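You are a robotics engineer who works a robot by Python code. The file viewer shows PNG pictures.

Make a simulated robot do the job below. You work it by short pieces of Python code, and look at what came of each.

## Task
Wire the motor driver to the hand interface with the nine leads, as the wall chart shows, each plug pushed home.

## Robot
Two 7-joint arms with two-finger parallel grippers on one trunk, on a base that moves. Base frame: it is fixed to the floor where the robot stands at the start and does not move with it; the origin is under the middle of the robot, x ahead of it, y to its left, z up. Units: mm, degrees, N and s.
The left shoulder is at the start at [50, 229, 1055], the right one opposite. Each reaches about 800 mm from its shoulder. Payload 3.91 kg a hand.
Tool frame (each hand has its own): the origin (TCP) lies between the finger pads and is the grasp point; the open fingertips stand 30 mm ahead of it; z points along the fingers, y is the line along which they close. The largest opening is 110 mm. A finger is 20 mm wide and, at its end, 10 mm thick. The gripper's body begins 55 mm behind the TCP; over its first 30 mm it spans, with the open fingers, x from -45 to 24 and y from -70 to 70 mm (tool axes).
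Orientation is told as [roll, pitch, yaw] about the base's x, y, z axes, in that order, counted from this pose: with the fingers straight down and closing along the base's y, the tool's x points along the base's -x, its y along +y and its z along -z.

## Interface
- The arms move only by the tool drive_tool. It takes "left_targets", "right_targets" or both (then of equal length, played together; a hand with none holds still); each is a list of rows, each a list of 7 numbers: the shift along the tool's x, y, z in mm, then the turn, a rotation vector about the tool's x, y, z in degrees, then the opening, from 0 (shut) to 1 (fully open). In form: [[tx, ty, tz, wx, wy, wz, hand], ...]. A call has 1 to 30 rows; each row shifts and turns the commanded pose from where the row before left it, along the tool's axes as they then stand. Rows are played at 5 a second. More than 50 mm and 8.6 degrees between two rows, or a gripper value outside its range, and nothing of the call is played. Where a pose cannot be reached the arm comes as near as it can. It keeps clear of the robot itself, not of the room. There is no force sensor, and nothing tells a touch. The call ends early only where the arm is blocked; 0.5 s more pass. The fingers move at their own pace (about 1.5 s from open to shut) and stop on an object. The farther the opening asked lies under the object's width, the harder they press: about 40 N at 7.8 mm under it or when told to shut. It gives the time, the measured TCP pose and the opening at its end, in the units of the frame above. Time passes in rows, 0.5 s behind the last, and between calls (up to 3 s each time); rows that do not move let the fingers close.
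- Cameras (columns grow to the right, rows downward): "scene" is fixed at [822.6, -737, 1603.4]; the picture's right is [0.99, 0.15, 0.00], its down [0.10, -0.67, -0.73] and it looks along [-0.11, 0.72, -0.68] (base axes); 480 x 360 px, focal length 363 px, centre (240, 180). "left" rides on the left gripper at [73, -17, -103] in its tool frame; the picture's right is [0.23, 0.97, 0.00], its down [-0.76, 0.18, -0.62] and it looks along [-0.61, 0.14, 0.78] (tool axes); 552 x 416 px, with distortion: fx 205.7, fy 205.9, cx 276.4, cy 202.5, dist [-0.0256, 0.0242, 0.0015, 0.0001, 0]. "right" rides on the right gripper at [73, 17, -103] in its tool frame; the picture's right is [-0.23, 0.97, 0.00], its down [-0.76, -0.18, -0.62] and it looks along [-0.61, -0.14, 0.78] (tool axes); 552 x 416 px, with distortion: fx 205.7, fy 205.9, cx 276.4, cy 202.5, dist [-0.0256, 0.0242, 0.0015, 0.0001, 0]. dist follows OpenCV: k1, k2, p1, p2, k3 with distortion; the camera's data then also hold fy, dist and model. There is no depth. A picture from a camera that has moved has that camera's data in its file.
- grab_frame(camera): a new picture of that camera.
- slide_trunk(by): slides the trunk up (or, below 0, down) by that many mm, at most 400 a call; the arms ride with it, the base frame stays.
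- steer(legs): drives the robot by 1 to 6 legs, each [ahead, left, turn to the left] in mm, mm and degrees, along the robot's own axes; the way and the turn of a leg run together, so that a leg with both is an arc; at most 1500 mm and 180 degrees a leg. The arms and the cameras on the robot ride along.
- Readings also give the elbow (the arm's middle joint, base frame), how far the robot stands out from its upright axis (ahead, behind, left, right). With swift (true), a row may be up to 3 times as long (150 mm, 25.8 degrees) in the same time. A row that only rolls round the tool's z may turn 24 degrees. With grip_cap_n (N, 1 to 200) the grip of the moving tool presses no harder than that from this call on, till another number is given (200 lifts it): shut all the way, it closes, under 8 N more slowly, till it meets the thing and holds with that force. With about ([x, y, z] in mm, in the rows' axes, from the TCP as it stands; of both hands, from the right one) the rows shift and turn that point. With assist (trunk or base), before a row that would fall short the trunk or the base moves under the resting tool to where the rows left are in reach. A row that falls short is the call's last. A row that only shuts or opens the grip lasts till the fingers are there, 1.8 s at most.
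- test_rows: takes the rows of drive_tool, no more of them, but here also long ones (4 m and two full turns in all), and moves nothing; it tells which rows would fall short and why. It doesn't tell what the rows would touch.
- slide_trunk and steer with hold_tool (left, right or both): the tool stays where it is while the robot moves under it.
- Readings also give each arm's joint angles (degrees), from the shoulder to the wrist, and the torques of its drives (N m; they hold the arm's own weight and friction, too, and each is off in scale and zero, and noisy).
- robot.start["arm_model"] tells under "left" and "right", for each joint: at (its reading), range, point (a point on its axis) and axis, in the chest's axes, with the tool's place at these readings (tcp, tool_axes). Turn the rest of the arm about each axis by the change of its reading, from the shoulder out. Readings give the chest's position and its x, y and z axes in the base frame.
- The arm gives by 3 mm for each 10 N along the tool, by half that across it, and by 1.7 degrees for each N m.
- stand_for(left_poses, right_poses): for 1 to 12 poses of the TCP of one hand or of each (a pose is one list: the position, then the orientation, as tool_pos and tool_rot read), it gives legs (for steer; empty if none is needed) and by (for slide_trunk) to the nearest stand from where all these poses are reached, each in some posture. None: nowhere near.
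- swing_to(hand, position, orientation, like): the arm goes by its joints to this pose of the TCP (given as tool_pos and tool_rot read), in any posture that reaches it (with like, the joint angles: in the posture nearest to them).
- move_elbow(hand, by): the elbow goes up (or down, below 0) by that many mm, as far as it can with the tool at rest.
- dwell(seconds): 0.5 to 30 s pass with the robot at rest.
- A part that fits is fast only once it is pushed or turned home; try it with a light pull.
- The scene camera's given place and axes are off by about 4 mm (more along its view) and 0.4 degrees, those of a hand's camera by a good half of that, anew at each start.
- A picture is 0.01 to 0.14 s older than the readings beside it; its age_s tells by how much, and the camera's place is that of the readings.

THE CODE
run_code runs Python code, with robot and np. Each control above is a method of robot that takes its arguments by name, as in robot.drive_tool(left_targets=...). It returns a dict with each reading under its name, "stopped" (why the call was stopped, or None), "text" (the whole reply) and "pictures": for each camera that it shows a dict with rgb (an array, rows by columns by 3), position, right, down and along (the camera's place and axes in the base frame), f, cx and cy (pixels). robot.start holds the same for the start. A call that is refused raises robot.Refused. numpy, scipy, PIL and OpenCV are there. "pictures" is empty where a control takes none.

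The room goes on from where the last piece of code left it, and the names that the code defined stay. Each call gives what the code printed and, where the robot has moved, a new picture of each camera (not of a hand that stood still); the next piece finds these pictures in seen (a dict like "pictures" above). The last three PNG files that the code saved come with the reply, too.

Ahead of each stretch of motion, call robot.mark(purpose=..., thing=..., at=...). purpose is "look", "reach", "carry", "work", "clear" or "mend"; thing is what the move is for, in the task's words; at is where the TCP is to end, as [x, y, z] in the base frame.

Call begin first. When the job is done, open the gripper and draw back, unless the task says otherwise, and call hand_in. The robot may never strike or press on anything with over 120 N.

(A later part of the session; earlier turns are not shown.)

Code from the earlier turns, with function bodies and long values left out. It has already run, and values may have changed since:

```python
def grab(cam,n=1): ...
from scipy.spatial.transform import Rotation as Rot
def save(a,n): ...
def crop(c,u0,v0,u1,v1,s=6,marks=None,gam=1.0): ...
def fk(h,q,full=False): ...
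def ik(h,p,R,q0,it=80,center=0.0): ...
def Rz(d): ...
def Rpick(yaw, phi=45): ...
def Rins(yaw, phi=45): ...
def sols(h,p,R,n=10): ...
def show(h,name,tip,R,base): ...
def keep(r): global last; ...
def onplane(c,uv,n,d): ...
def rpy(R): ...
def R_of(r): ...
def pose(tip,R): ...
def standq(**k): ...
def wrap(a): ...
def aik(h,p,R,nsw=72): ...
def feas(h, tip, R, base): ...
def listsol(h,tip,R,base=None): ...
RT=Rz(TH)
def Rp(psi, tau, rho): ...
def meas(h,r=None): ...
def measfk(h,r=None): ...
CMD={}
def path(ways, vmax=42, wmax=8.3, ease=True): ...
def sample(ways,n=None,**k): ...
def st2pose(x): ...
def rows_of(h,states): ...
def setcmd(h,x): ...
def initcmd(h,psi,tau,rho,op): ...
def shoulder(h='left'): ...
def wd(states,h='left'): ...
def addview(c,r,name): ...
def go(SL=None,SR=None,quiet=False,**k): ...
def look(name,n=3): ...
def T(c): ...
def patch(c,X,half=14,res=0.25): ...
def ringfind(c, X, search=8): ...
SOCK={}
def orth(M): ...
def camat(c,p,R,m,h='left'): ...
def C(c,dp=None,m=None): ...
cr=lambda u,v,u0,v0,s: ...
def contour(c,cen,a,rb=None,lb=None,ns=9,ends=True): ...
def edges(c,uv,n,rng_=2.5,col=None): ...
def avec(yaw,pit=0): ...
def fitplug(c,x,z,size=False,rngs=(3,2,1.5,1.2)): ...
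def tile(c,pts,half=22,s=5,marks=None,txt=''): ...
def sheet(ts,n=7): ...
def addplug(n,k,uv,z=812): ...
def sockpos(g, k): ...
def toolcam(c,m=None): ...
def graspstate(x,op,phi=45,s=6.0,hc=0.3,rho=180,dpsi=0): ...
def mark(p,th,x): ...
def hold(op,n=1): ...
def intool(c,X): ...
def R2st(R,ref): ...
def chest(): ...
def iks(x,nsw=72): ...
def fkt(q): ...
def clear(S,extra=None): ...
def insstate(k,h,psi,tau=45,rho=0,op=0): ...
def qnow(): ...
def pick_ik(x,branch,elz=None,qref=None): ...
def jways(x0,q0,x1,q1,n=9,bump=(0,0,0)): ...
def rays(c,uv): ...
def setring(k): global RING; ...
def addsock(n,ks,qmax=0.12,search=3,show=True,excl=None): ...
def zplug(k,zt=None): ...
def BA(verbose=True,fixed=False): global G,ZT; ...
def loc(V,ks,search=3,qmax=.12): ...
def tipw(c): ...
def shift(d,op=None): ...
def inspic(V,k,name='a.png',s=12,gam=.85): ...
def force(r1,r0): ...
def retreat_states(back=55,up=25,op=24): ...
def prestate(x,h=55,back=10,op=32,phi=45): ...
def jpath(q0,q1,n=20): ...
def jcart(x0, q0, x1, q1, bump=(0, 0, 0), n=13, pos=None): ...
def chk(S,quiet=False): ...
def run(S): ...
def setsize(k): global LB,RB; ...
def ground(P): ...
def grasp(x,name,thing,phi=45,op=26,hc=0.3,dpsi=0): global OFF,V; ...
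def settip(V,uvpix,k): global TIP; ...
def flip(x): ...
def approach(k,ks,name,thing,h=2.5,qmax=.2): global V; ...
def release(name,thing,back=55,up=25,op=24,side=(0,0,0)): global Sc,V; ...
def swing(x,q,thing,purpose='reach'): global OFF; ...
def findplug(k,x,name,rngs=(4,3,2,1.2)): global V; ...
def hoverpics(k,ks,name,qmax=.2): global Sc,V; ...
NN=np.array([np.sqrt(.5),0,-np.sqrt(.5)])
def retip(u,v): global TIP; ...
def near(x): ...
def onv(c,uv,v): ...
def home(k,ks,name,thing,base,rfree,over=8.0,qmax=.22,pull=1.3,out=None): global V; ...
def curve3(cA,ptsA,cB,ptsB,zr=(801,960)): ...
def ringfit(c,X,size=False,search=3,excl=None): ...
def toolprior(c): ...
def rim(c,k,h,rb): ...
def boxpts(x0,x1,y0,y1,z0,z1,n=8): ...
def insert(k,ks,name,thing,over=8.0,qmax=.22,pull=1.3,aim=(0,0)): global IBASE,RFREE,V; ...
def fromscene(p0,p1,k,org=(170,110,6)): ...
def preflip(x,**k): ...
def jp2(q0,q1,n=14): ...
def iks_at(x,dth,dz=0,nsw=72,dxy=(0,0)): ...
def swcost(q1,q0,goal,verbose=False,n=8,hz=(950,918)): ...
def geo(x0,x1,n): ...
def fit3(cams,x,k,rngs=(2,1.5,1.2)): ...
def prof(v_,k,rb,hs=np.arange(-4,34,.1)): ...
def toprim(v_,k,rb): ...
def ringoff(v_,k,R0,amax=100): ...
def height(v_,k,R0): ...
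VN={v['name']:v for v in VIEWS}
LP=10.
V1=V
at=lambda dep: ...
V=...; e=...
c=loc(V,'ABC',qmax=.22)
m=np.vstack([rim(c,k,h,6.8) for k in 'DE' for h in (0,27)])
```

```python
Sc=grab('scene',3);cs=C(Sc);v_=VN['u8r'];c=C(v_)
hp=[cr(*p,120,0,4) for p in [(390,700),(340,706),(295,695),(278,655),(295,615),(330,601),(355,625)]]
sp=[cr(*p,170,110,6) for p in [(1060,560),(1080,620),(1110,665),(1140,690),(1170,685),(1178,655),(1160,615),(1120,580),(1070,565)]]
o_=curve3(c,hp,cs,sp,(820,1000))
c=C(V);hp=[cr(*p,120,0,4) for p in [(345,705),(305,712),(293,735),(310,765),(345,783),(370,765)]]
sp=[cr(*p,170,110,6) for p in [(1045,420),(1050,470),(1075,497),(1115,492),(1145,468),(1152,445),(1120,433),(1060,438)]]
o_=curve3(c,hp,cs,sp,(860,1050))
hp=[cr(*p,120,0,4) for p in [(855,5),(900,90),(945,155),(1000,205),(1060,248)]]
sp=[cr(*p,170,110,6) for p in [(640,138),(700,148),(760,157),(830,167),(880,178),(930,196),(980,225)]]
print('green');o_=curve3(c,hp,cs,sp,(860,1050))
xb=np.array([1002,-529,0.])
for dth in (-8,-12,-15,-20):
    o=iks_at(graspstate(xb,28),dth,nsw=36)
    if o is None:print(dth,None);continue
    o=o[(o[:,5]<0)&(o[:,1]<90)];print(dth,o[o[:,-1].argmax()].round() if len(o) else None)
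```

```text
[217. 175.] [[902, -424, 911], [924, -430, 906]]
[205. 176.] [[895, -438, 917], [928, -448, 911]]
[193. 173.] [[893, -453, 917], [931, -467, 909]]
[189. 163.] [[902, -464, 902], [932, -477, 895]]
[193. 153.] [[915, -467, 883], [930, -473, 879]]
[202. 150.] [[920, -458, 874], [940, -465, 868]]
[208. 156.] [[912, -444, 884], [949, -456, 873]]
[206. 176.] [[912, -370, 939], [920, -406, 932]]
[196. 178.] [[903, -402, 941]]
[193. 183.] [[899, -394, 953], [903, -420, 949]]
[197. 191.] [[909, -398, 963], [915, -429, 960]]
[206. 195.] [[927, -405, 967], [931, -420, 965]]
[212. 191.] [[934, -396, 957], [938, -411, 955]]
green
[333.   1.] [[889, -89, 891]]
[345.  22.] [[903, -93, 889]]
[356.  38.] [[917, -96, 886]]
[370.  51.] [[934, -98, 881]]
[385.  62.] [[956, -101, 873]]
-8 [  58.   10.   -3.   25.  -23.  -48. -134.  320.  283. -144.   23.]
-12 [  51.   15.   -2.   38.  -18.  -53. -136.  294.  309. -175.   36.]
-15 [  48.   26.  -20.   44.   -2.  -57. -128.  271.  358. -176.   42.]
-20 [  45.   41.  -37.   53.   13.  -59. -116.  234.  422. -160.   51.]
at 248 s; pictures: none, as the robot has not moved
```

```python
x0=CMD['left']['x'];xa=np.array([835,-300,1030,-22,45,95,34.])
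S=sample([x0,[880,-195,1010,-52,45,28,33],xa]);print(clear(S),wd(S))
if chk(S):
    OFF=np.array([0,0,.3]);mark('reach','first plug of the blue lead',prestate(xb));go(S)
    cp0,cR0=chest();r=keep(robot.steer(legs=[[0,0,-15]]));print(r['text']);cp1,cR1=chest()
    print(cp0,cp1,np.degrees(np.arctan2(cR0[1,0],cR0[0,0])),np.degrees(np.arctan2(cR1[1,0],cR1[0,0])),meas('left'),measfk('left')[0])
```

```text
[100, 126, 138, 146, 153, 181, 175, 174, 174] [517 487 461 437 415 395 379 366 357]
9 rows; every row is in reach
t 250.7 cmd tip [ 835. -300. 1030.  -22.   45.   95.   34.] err [-1.73  1.43  0.09] [-1.05  0.19  0.66] rot [-0.03 -0.22  0.03] gap 33.3 
 q [61.1, 83.7, -55.6, 116.3, 57.5, -63.7, -46.7] chestz 1166.6 ["left joints allow a turn about the tool's z of: [120.0, -220.0]"]
time: 252.1
left_tool_pos: [928.2, -126.5, 1051.7]
left_tool_rot: [45.0, 3.5, -108.7]
left_finger_gap: 33.3
left_joint angles: [61.1, 83.7, -55.6, 116.2, 57.6, -63.7, -46.7]
left_joint torques: [6.97, 5.3, 7.11, 0.19, -0.31, 0.48, -0.13]
left_elbow: [620.6, 148.3, 1152.9]
right_tool_pos: [511.4, -759.7, 911.6]
right_tool_rot: [0.0, -45.1, -25.6]
right_finger_gap: 110.2
right_joint angles: [79.9, 88.4, -109.8, 136.2, -160.0, 49.2, -103.0]
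right_joint torques: [6.0, 0.49, 5.25, 1.82, -0.61, 0.02, -0.15]
right_elbow: [132.0, -807.2, 1154.9]
trunk travel left (down, up): [-387.0, 116.0]
robot x, y, heading: [295.7, -288.2, -26.0]
stands out: [538.0, 295.0, 599.0, 601.0]
chest position: [297.5, -289.6, 1166.6]
chest axes: [[0.9001, -0.4358, 0.0], [0.4358, 0.9001, -0.0001], [0.0, 0.0001, 1.0]]
[ 169.25 -379.04 1166.6 ] [ 169.34 -379.08 1166.6 ] -32.60651895770509 -47.534800028431505 (array([ 815.65, -460.73, 1051.7 ]), array([[ 0.65,  0.51,  0.57],
       [ 0.76, -0.49, -0.43],
       [ 0.06,  0.71, -0.71]])) [ 815.48 -460.77 1051.6 ]
at 252 s; pictures: scene, right, left
```

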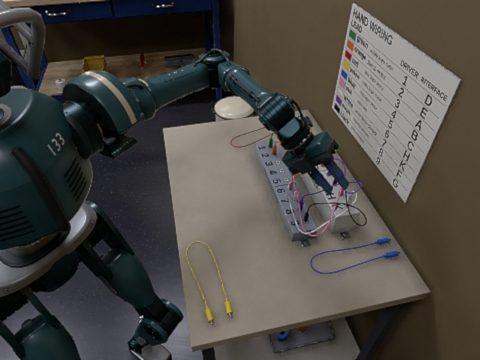

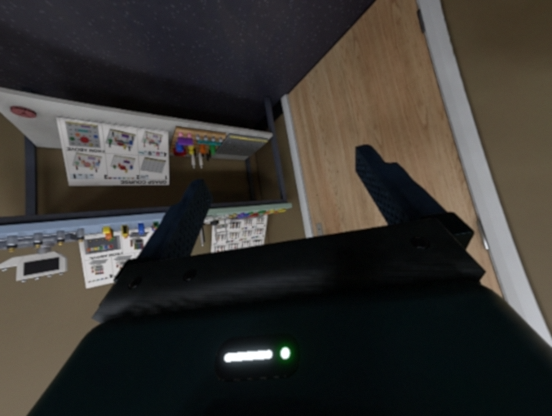

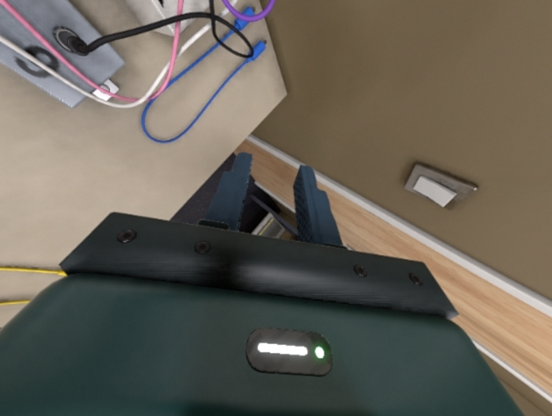

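```python
dth=np.degrees(np.arctan2(cR1[1,0],cR1[0,0])-np.arctan2(cR0[1,0],cR0[0,0]));Rz_=Rot.from_euler('z',dth,degrees=True).as_matrix()
for h in ('left','right'):
    x=CMD[h]['x'].copy();x[:3]=Rz_@(x[:3]-cp0)+cp1;x[3]+=dth;setcmd(h,x)
p,R=meas('left');print(CMD['left']['x'],p-CMD['left']['p'],Rot.from_matrix(R@CMD['left']['R'].T).as_rotvec(degrees=True))
OFF=np.array([-.8,.8,.3]);p_=prestate(xb,op=34,h=58);x0=CMD['left']['x'];print(p_)
S=sample([x0,[935,-535,975,-10,45,158,34],p_+[-6,-1,35,0,0,0,0],p_]);print(clear(S),wd(S));print(S.round()[:,:6].tolist())
if chk(np.vstack([S,p_+[10,0,-58,0,0,0,0]])):
    mark('reach','first plug of the blue lead',p_);go(S);xb=findplug('b',xb,'b1pre',(5,4,3,2,1.2));Sc=grab('scene',1);save(crop(Sc,260,150,430,300,8),'b.png')
```

```text
[ 832.98 -474.21 1030.    -36.93   45.     95.     34.  ] [-0.38  0.73  0.49] [-0.1  -0.06  0.06]
[ 993.87 -529.8   865.98    0.     45.    180.     34.  ]
[205, 207, 200, 190, 179, 167, 151, 127, 95, 57] [372 388 407 427 449 471 494 520 544 557]
[[845.0, -490.0, 1028.0, -33.0, 45.0, 105.0], [858.0, -504.0, 1024.0, -29.0, 45.0, 115.0], [874.0, -516.0, 1017.0, -25.0, 45.0, 124.0], [890.0, -525.0, 1007.0, -20.0, 45.0, 134.0], [908.0, -532.0, 995.0, -16.0, 45.0, 144.0], [927.0, -535.0, 981.0, -12.0, 45.0, 154.0], [948.0, -535.0, 963.0, -7.0, 45.0, 164.0], [970.0, -533.0, 937.0, -3.0, 45.0, 174.0], [987.0, -531.0, 903.0, -0.0, 45.0, 180.0], [994.0, -530.0, 866.0, 0.0, 45.0, 180.0]]
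11 rows; every row is in reach
t 254.6 cmd tip [ 993.87 -529.8   865.98    0.     45.    180.     34.  ] err [-0.03  1.86  0.11] [-0.8   1.38  0.42] rot [-0.07 -0.    0.23] gap 33.3 
 q [66.0, 43.9, -73.0, 56.5, 32.2, -61.7, -106.0] chestz 1166.6 ["left joints allow a turn about the tool's z of: [70.0, -340.0]"]
[1001.25 -528.49    1.2 ] 0.09611431684383517 sized [1001.23 -528.49    1.05    6.71   27.46] 0.04139674106428301 off [-1.1   1.45  0.79]
at 255 s; pictures: scene, left, a.png, b.png
```

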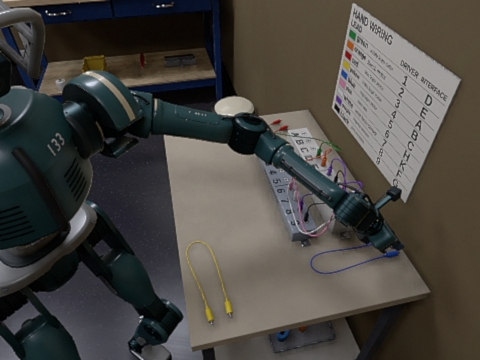

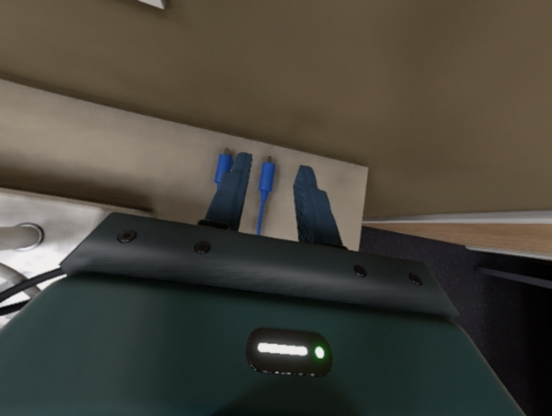

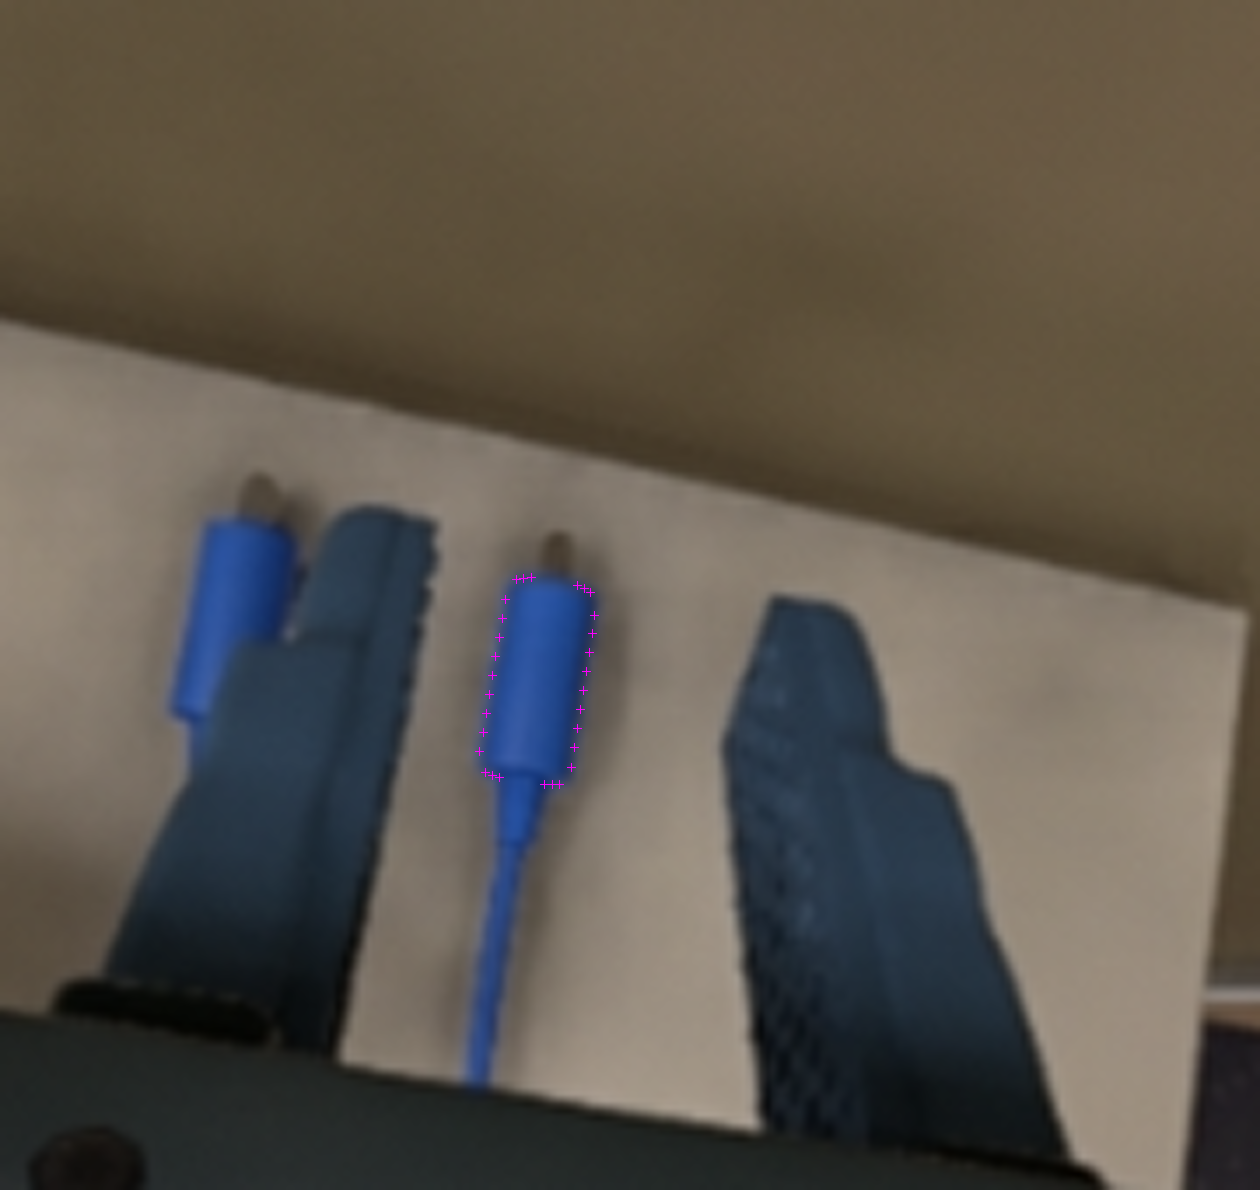

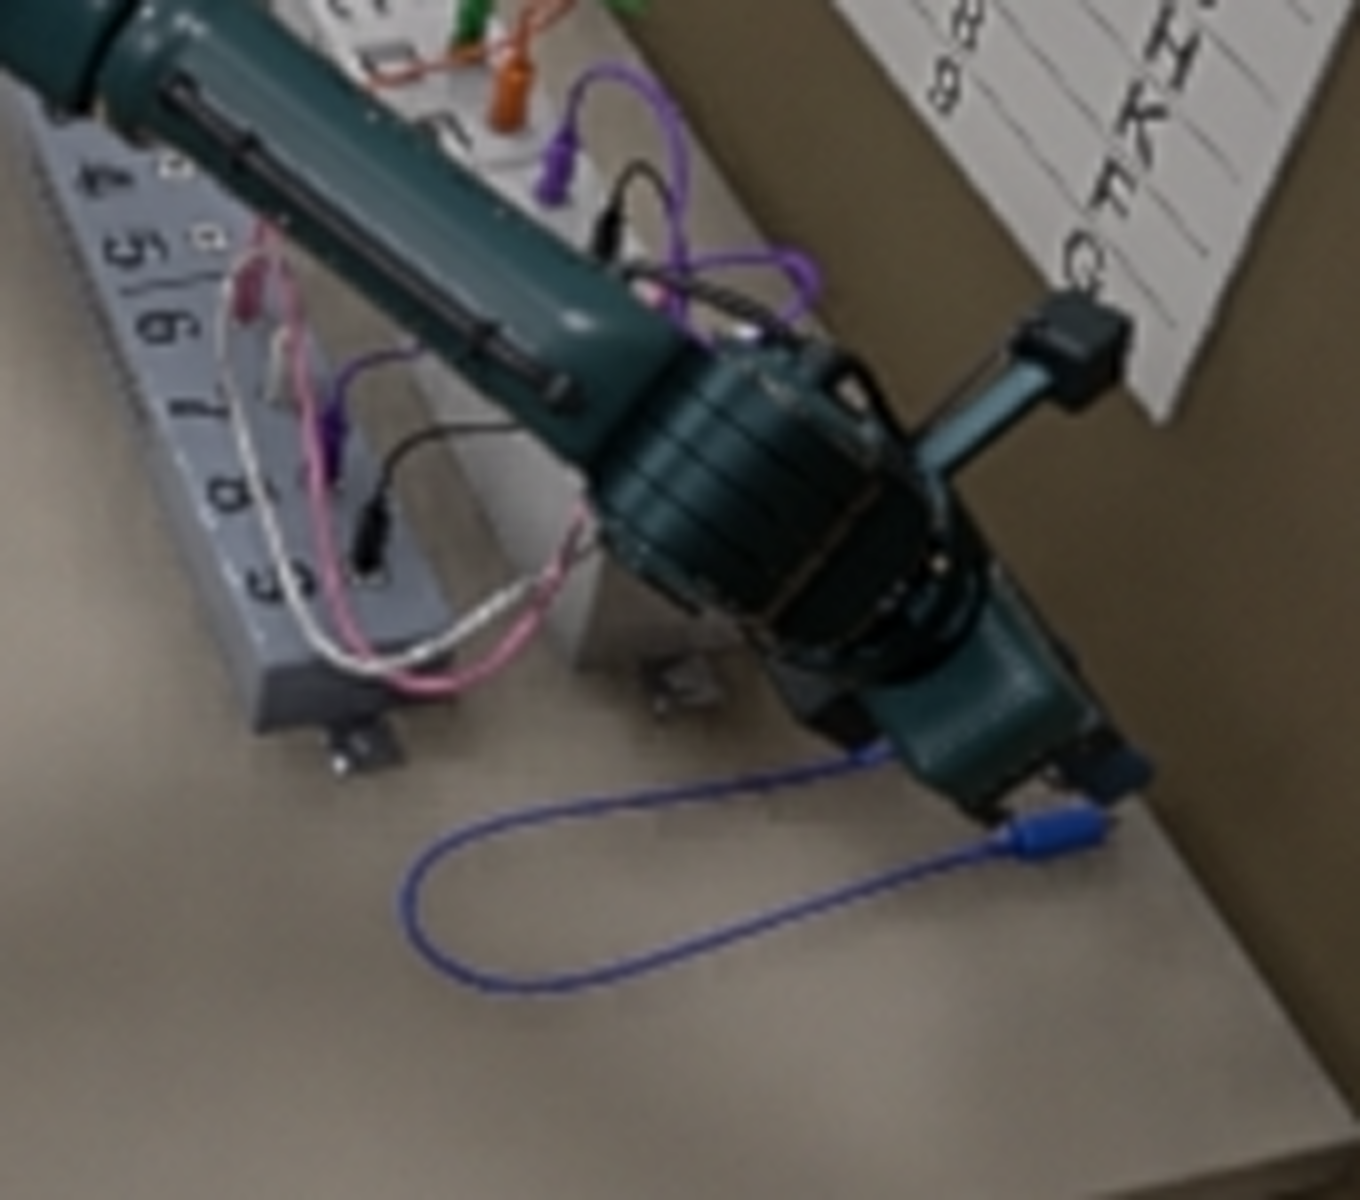

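```python
print(RT.T@np.array(last['left_elbow']))
LP=10.;TIP=np.array([15.3,-.2,45.8])
grasp(xb,'b1g','first plug of the blue lead',op=28,hc=0.0)
```

```text
[ 670.13 -287.12 1073.  ]
5 rows; every row is in reach
t 256.5 cmd tip [1003.4  -529.93  807.18    1.05   45.    180.      0.  ] err [-0.55 -0.13  1.5 ] [-0.17 -0.07  1.71] rot [-0.    0.2   0.25] gap 12.2 
 q [62.8, 36.5, -73.4, 41.8, 30.3, -52.8, -105.4] chestz 1166.6 ["left joints allow a turn about the tool's z of: [70.0, -310.0]"]
off [-0.83 -0.19  0.85]
at 257 s; pictures: scene, left, a.png
```

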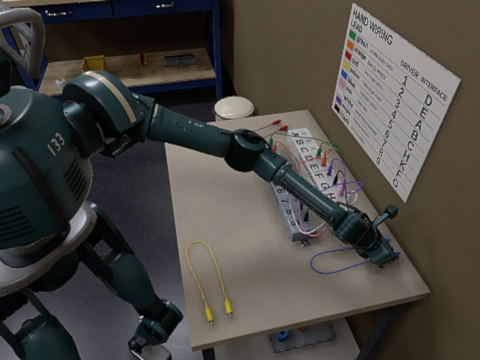

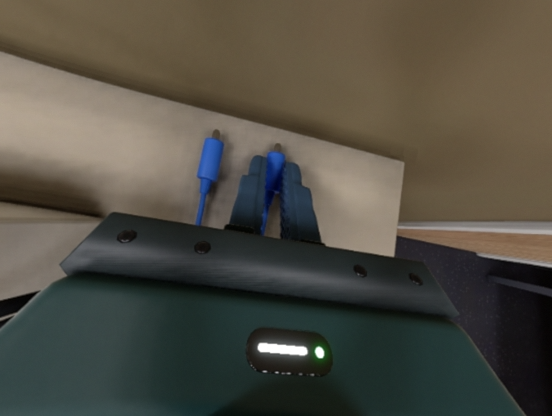

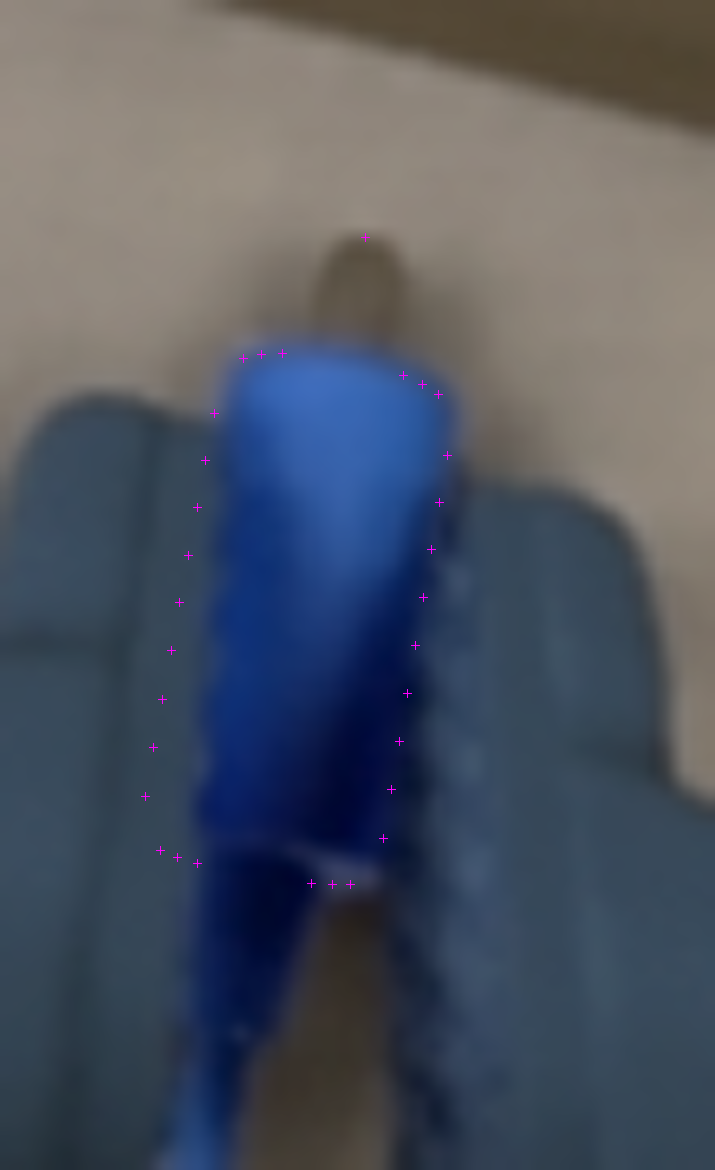

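```python
settip(V,cr(367,233,250,125,13),'b');print(NN@TIP)
x0=CMD['left']['x'];OFF=np.array([-.4,0,.5]);e=insstate('5',6,-22)
W1=[x0,x0+[-10,-5,65,0,0,-3,0],[925,-560,1020,-5,40,140,0],[830,-570,1160,-10,30,88,0],[735,-525,1240,-12,20,36,0],[655,-400,1238,-12,14,0,0],[630,-280,1190,-12,12,0,0],[675,-255,1115,-14,22,0,0],[738,-242,1030,-18,36,0,0],e+[-12,0,92,0,0,0,0],e+[0,0,45,0,0,0,0],e+[0,0,10,0,0,0,0]]
S=np.vstack([sample(W1,vmax=36),e]);print(clear(S,TIP),wd(S));SB=S.copy();n1=int(np.argmin(np.linalg.norm(S[:,:3]-[655,-400,1238],axis=1)))+1;print(n1,len(S))
if chk(S):
    mark('carry','first plug of the blue lead to socket 5',e);run(S[:n1]);Sc=grab('scene',1);save(crop(Sc,140,60,400,340,5),'b.png')
```

```text
TIP [15.52 -0.11 45.91]
-21.48640818361248
[34, 68, 101, 132, 161, 189, 217, 245, 271, 296, 318, 336, 352, 369, 385, 399, 411, 418, 419, 419, 419, 418, 418, 417, 410, 399, 382, 355, 325, 295, 265, 236, 208, 158, 117, 86, 51, 15, 5] [571 557 543 530 517 507 499 493 490 489 489 490 490 490 490 489 486 480 469 456 440 421 402 385 367 349 330 309 289 272 259 252 253 266 286 306 322 335 339]
24 39
39 rows; left hand would fall short: row 13, 14, 15, 16, 17, 18, 19 (row 13: joint 1, 6 at its end (1 is at the shoulder); short by 10.0 mm and 0.0 degrees; another posture of the arm reaches the last pose; with assist the robot looks for a place from which the rows ar
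at 257 s; pictures: scene
```

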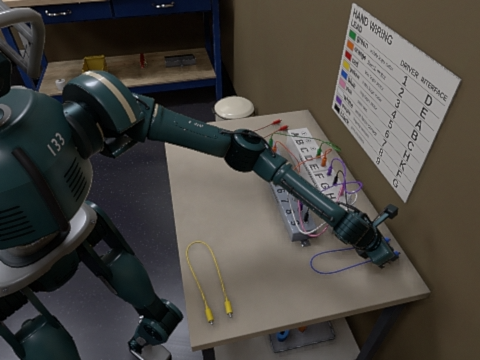

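```python
def marg(S,step=2):
    out=[]
    for x in S[::step]:
        o=iks(x,48)
        if o is None or not len(o): out.append(None);continue
        o=o[(o[:,5]<0)&(o[:,0]>15)]
        out.append(int(o[:,-1].max()) if len(o) else -1)
    return out
W1=[x0,x0+[-10,-5,65,0,0,-3,0],[925,-560,1020,-10,45,138,0],[830,-570,1150,-25,42,82,0],[740,-525,1215,-42,40,30,0],[665,-410,1215,-55,38,0,0],[640,-305,1165,-58,36,0,0],[680,-270,1100,-52,38,0,0],[742,-248,1025,-40,42,0,0],e+[-12,-2,92,-6,0,0,0],e+[0,0,45,0,0,0,0],e+[0,0,10,0,0,0,0]]
S=np.vstack([sample(W1,vmax=36),e]);print(clear(S,TIP),wd(S),marg(S));chk(S)
```

```text
[33, 67, 99, 129, 158, 186, 213, 239, 264, 287, 309, 328, 344, 359, 373, 385, 392, 392, 392, 392, 391, 390, 379, 362, 340, 313, 286, 259, 232, 206, 141, 116, 84, 50, 15, 5] [571 558 543 526 509 493 479 467 457 449 443 436 429 421 412 402 389 369 348 330 316 306 295 284 274 268 267 268 272 279 290 304 314 322 335 339] [47, 50, 46, 43, 39, 35, 33, 32, 30, 25, 18, 14, 9, 8, 9, 13, 18, 22]
36 rows; every row is in reach
at 257 s; pictures: scene
```

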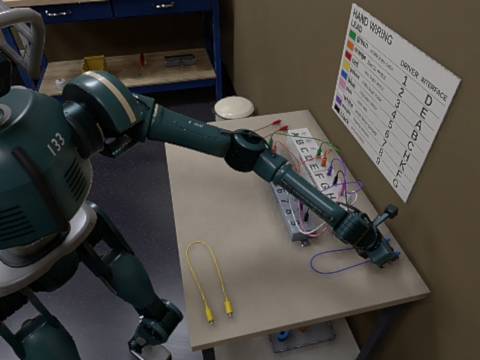

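```python
SB=S.copy();n1=int(np.argmin(np.linalg.norm(S[:,:3]-[665,-410,1215],axis=1)))+1;print(n1,len(S))
mark('carry','first plug of the blue lead to socket 5',e);run(S[:n1]);Sc=grab('scene',1);V=look('bhang',1);save(crop(Sc,140,60,400,340,5),'b.png')
```

```text
21 36
t 261.2 cmd tip [ 671.37 -425.93 1215.    -54.07   38.27    0.87    0.  ] err [-1.49  1.09 -0.05] [-0.62  2.1  -0.33] rot [-0.27 -0.01 -0.24] gap 12.5 
 q [89.5, 81.1, -36.0, 125.5, 97.8, -103.0, 37.2] chestz 1165.6 ["left joints allow a turn about the tool's z of: [210.0, -130.0]"]
at 262 s; pictures: scene, left, b.png
```

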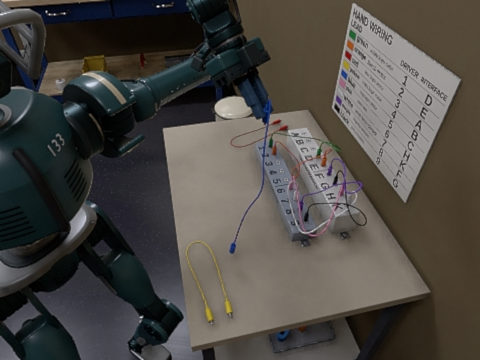

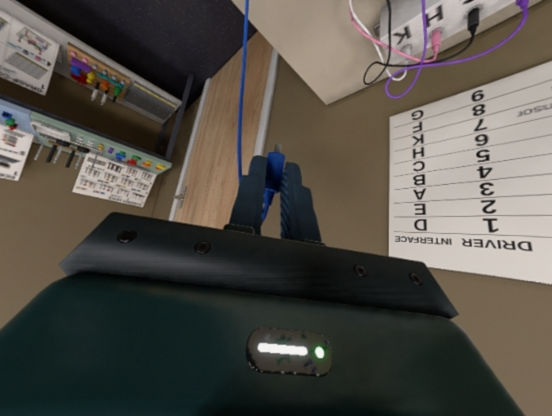

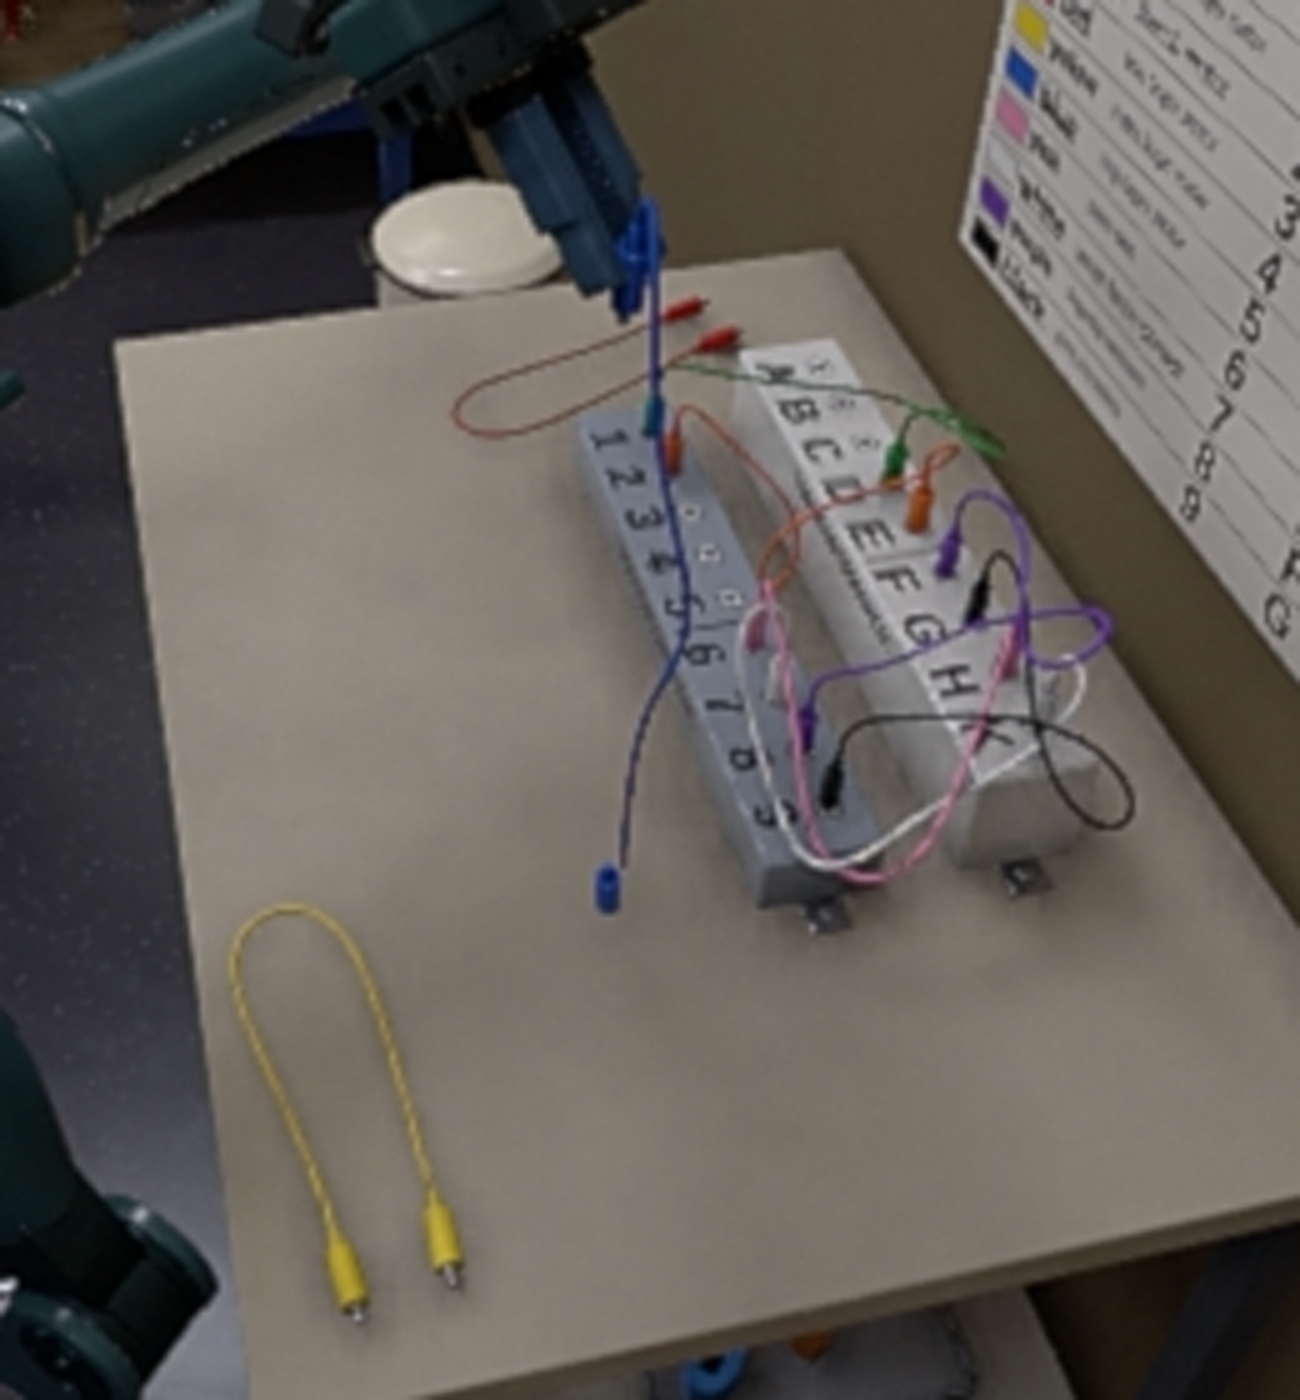

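```python
x0=CMD['left']['x'];e=insstate('5',6,-28)
W1=[x0,[640,-320,1205,-60,36,0,0],[630,-240,1160,-60,34,0,0],[675,-225,1095,-54,38,0,0],[742,-228,1022,-44,42,0,0],e+[-12,0,90,-6,0,0,0],e+[0,0,45,0,0,0,0],e+[0,0,10,0,0,0,0]]
S=np.vstack([sample(W1,vmax=33),e]);print(clear(S,TIP),wd(S),marg(S))
if chk(S):
    mark('carry','first plug of the blue lead to socket 5',e);run(S);hoverpics('5','345','b5h')
```

```text
[391, 388, 384, 377, 364, 345, 318, 293, 268, 243, 219, 185, 133, 109, 79, 47, 15, 5] [309 304 302 300 298 295 287 285 284 285 290 297 307 318 325 332 343 347] [17, 15, 14, 12, 11, 9, 12, 20, 24]
18 rows; every row is in reach
t 270.7 cmd tip [ 809.51 -228.4   868.03  -28.     45.      0.      0.  ] err [-1.26 -1.25 -0.55] [-0.74 -1.38  0.79] rot [0.05 0.09 0.3 ] gap 12.5 
 q [117.5, 132.3, -128.7, 118.3, 51.4, -40.6, 20.4] chestz 1166.7 ["left joints allow a turn about the tool's z of: [360.0, -170.0]"]
b5h 3(-1.1,0.5 q0.07) 4(-1.0,0.6 q0.07) 5(-1.0,1.0 q0.16)
  dp [ 0.35 -0.65  0.33  0.   -0.   -0.01] res px 0.11
tip-socket [-0.4 -1.4  5.9] off [-0.79 -1.51  0.44]
at 271 s; pictures: scene, left, a.png, b.png
```

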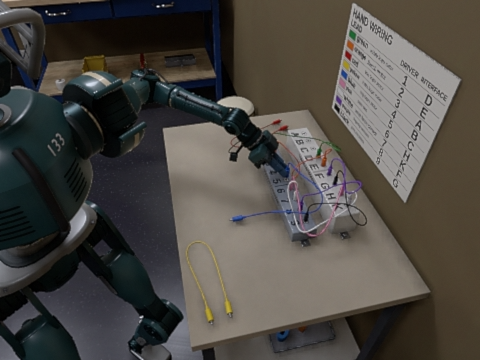

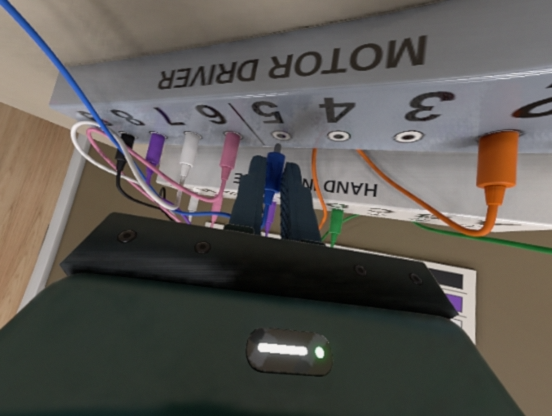

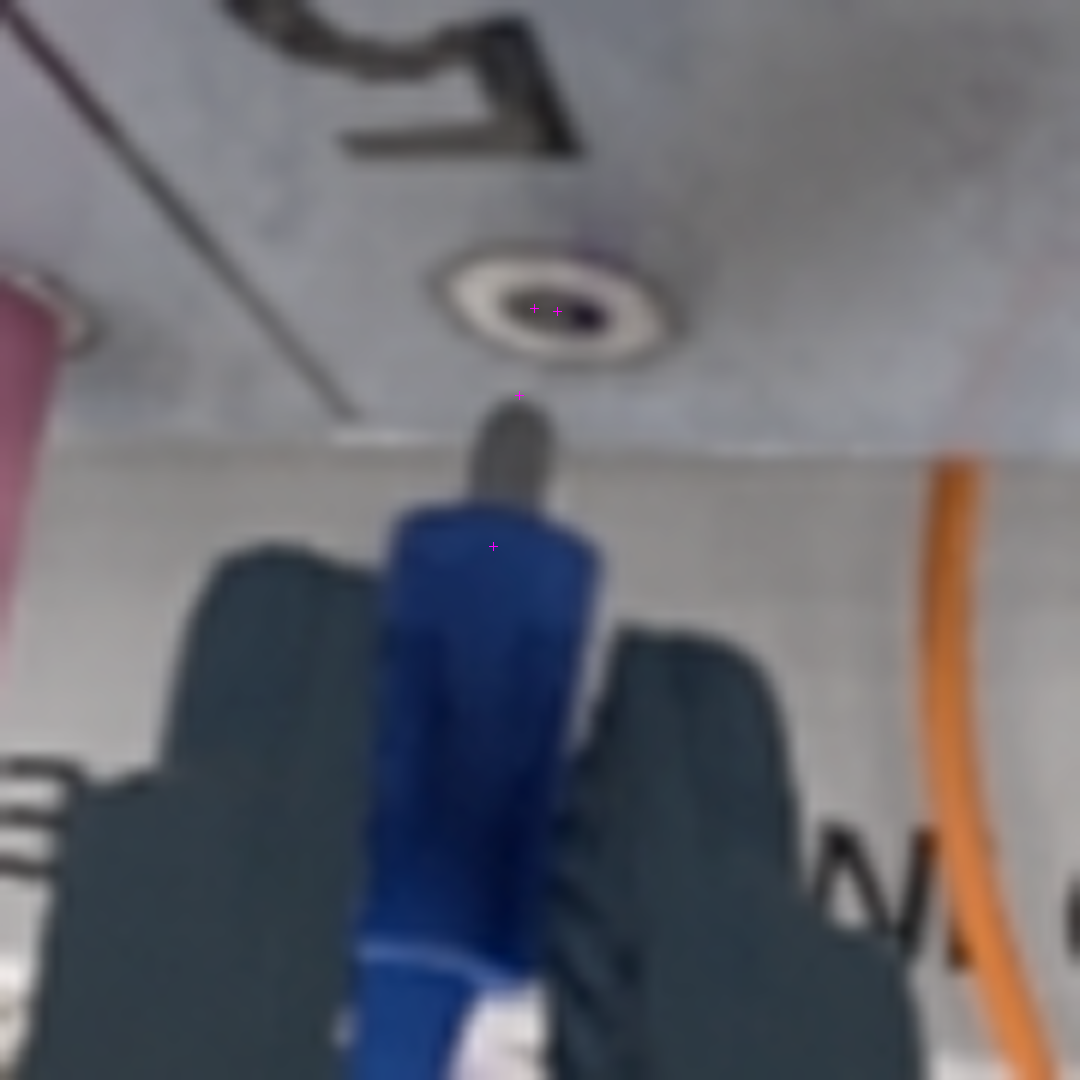

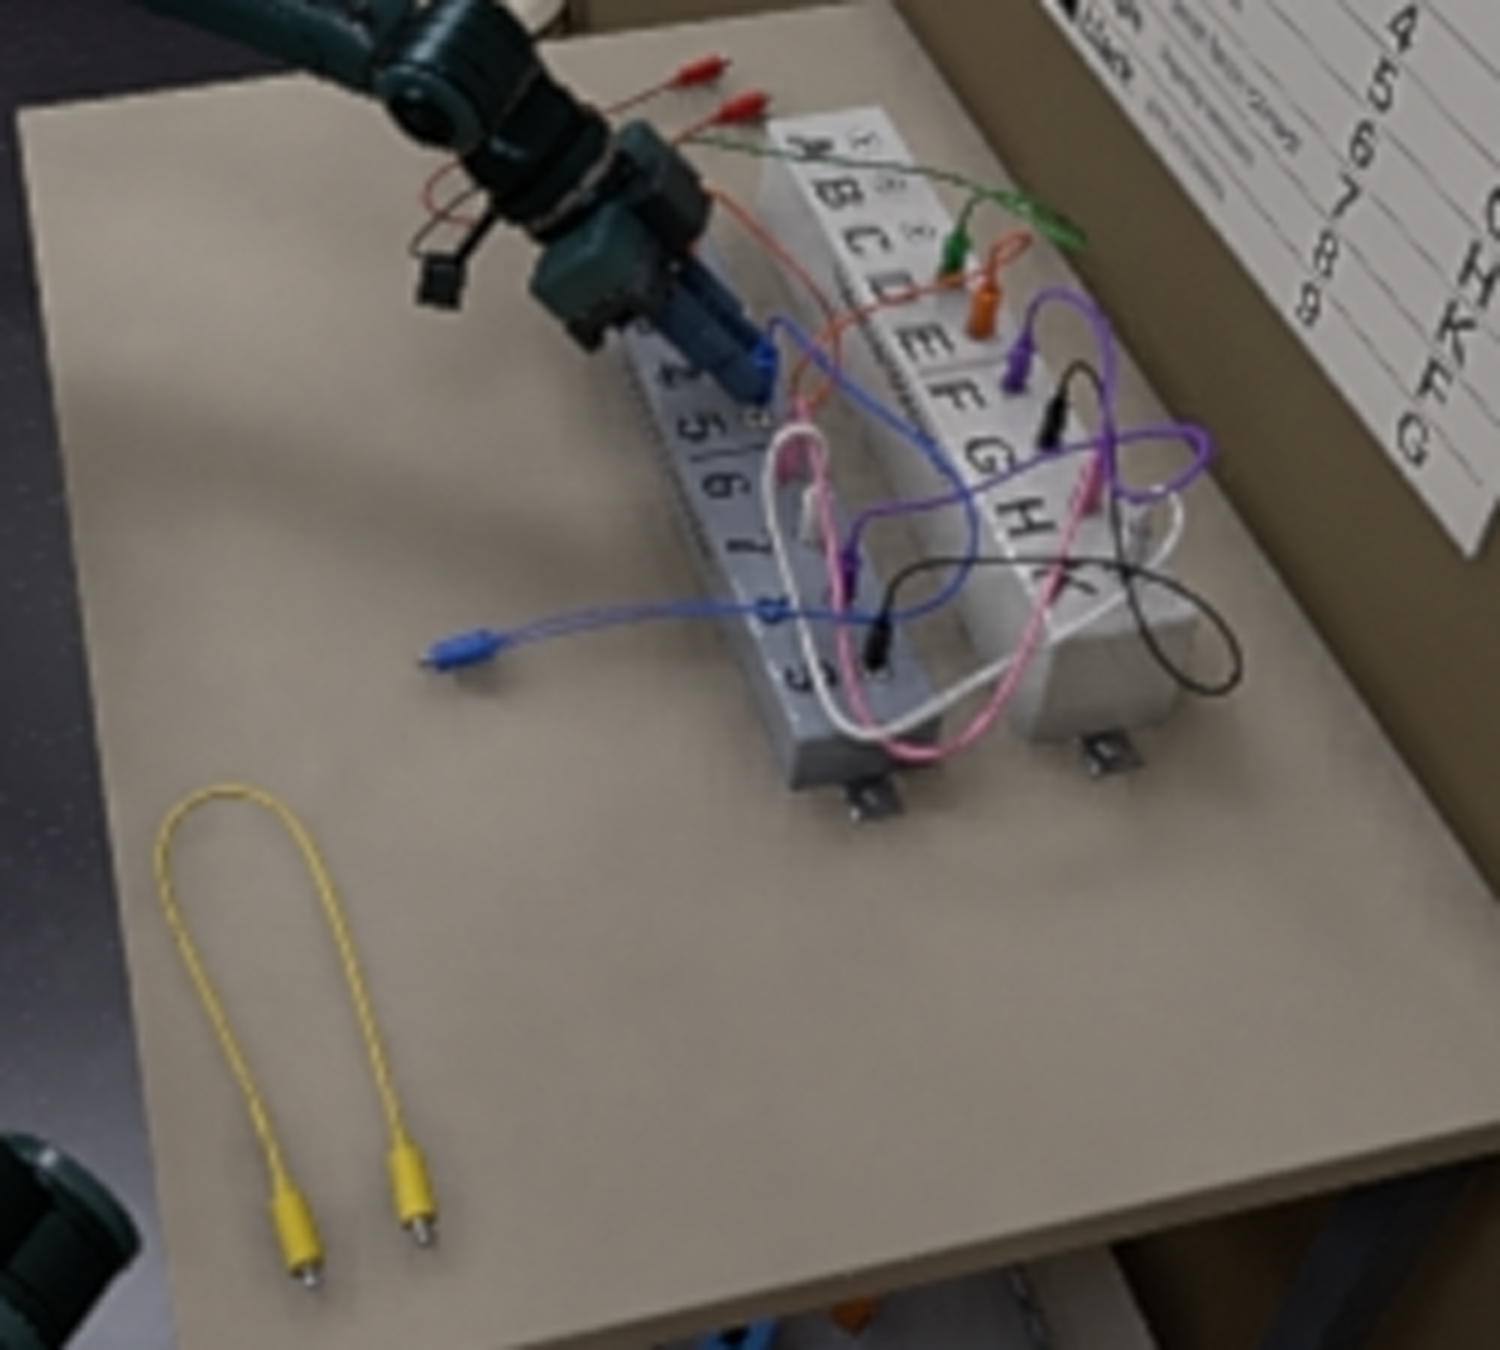

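```python
retip(519,395);print(tipw(C(V))-SOCK['5'])
insert('5','34','b5','blue plug in socket 5',over=9.5,aim=(0,-.3),pull=1.6)
```

```text
TIP [15.53 -0.09 45.91] perp -21.486408183612465 along 43.44664191197473
[-0.4  -1.39  5.9 ]
t 272.5 cmd tip [ 809.9  -227.31  855.14  -28.     45.      0.      0.  ] err [-0.6  -0.5   3.75] [-2.24 -1.79  2.63] rot [-0.09 -0.18  0.2 ] gap 12.5 
 q [118.0, 132.3, -130.8, 117.1, 50.1, -38.7, 20.6] chestz 1165.8 ["left joints allow a turn about the tool's z of: [360.0, -170.0]"]
b5i 3(1.3,1.0 q0.09) 4(1.4,0.6 q0.09)
  dp [-0.07 -0.74 -0.54 -0.    0.   -0.  ] res px 0.03
IN [-0.01 -0.09 -4.06] [ 1.98 -0.91 -4.87]
t 273.5 cmd tip [ 809.9  -227.31  842.64  -28.     45.      0.      0.  ] err [-2.42 -0.2  10.05] [-2.14  0.41 10.13] rot [-0.38 -1.16  0.11] gap 12.5 
 q [118.7, 132.8, -132.5, 116.4, 48.2, -36.8, 21.0] chestz 1166.7 ["left joints allow a turn about the tool's z of: [360.0, -170.0]"]
b5s 3(-1.1,0.6 q0.09) 4(-1.0,0.8 q0.09)
  dp [ 0.48 -0.72  0.2   0.   -0.   -0.01] res px 0.04
PRESS [-0.16 -0.24 -9.85] [  5.29  -5.11 -18.92]
t 274.3 cmd tip [ 809.9  -227.31  853.74  -28.     45.      0.      0.  ] err [-0.69  0.08 -0.65] [-1.94 -1.41 -1.57] rot [-0.17 -0.02  0.06] gap 12.5 
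 q [118.8, 132.7, -132.0, 116.6, 49.6, -38.3, 20.3] chestz 1167.1 ["left joints allow a turn about the tool's z of: [360.0, -170.0]"]
b5p 3(-0.3,0.5 q0.09) 4(-0.3,0.5 q0.09)
  dp [ 0.43 -0.49 -0.05 -0.   -0.   -0.01] res px 0.04
PULL [-0.04 -0.17 -9.82] [-2.75  1.57  3.36]
at 274 s; pictures: scene, left, a.png
```

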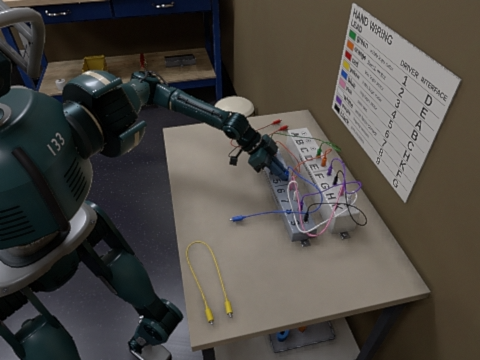

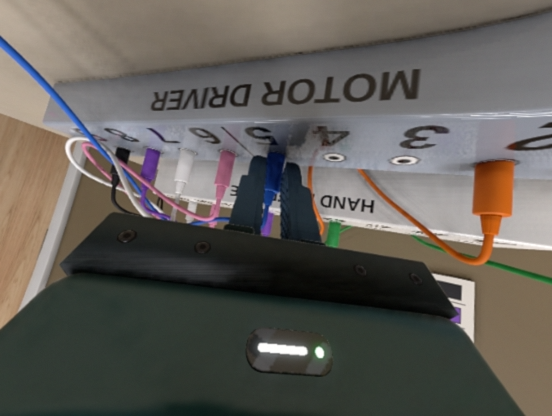

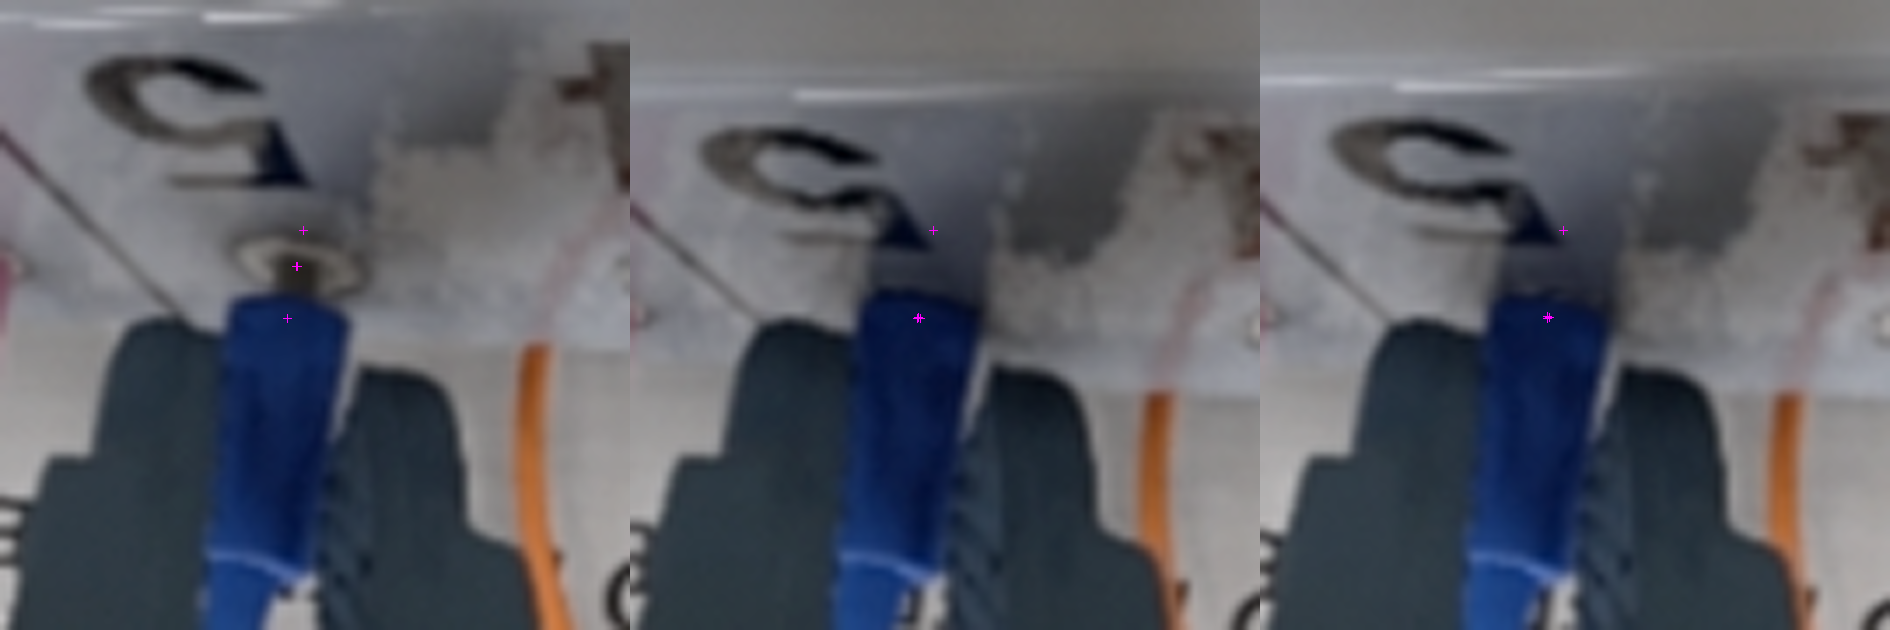

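```python
A_,B_=retreat_states(50,35,24);ok=chk(np.vstack([A_,B_]))
if ok:
    release('b5r','blue plug in socket 5',back=50,up=35,op=24)
    c=loc(V,'34',qmax=.2);m=np.vstack([rim(c,k,h,6.8) for k in '5' for h in (0,27)]+[rim(c,k,h,5.7) for k in '67' for h in (0,27)])
    save(crop(V,195,75,315,165,10,m,.6),'c.png');print([(k,toprim(V,k,6.8 if k in '125' else 5.7)) for k in '567'])
```

```text
5 rows; every row is in reach
t 276.0 cmd tip [ 778.69 -210.72  924.09  -28.     45.      0.     32.  ] err [-0.89  1.36 -0.81] [-0.96 -0.57 -0.99] rot [0.05 0.09 0.1 ] gap 32.4 
 q [105.5, 136.9, -113.9, 126.9, 60.2, -43.0, 18.5] chestz 1168.2 ["left joints allow a turn about the tool's z of: [360.0, -160.0]"]
b5r 3(0.0,1.1 q0.05) 4(-0.1,1.1 q0.05)
  dp [ 0.02 -1.03  0.03 -0.02 -0.   -0.  ] res px 0.04
[('5', (np.float64(27.5), np.float64(28.3), np.float64(18.0))), ('6', (np.float64(26.8), np.float64(27.6), np.float64(18.0))), ('7', (np.float64(26.5), np.float64(27.3), np.float64(17.0)))]
at 276 s; pictures: scene, left, b.png, a.png, c.png
```

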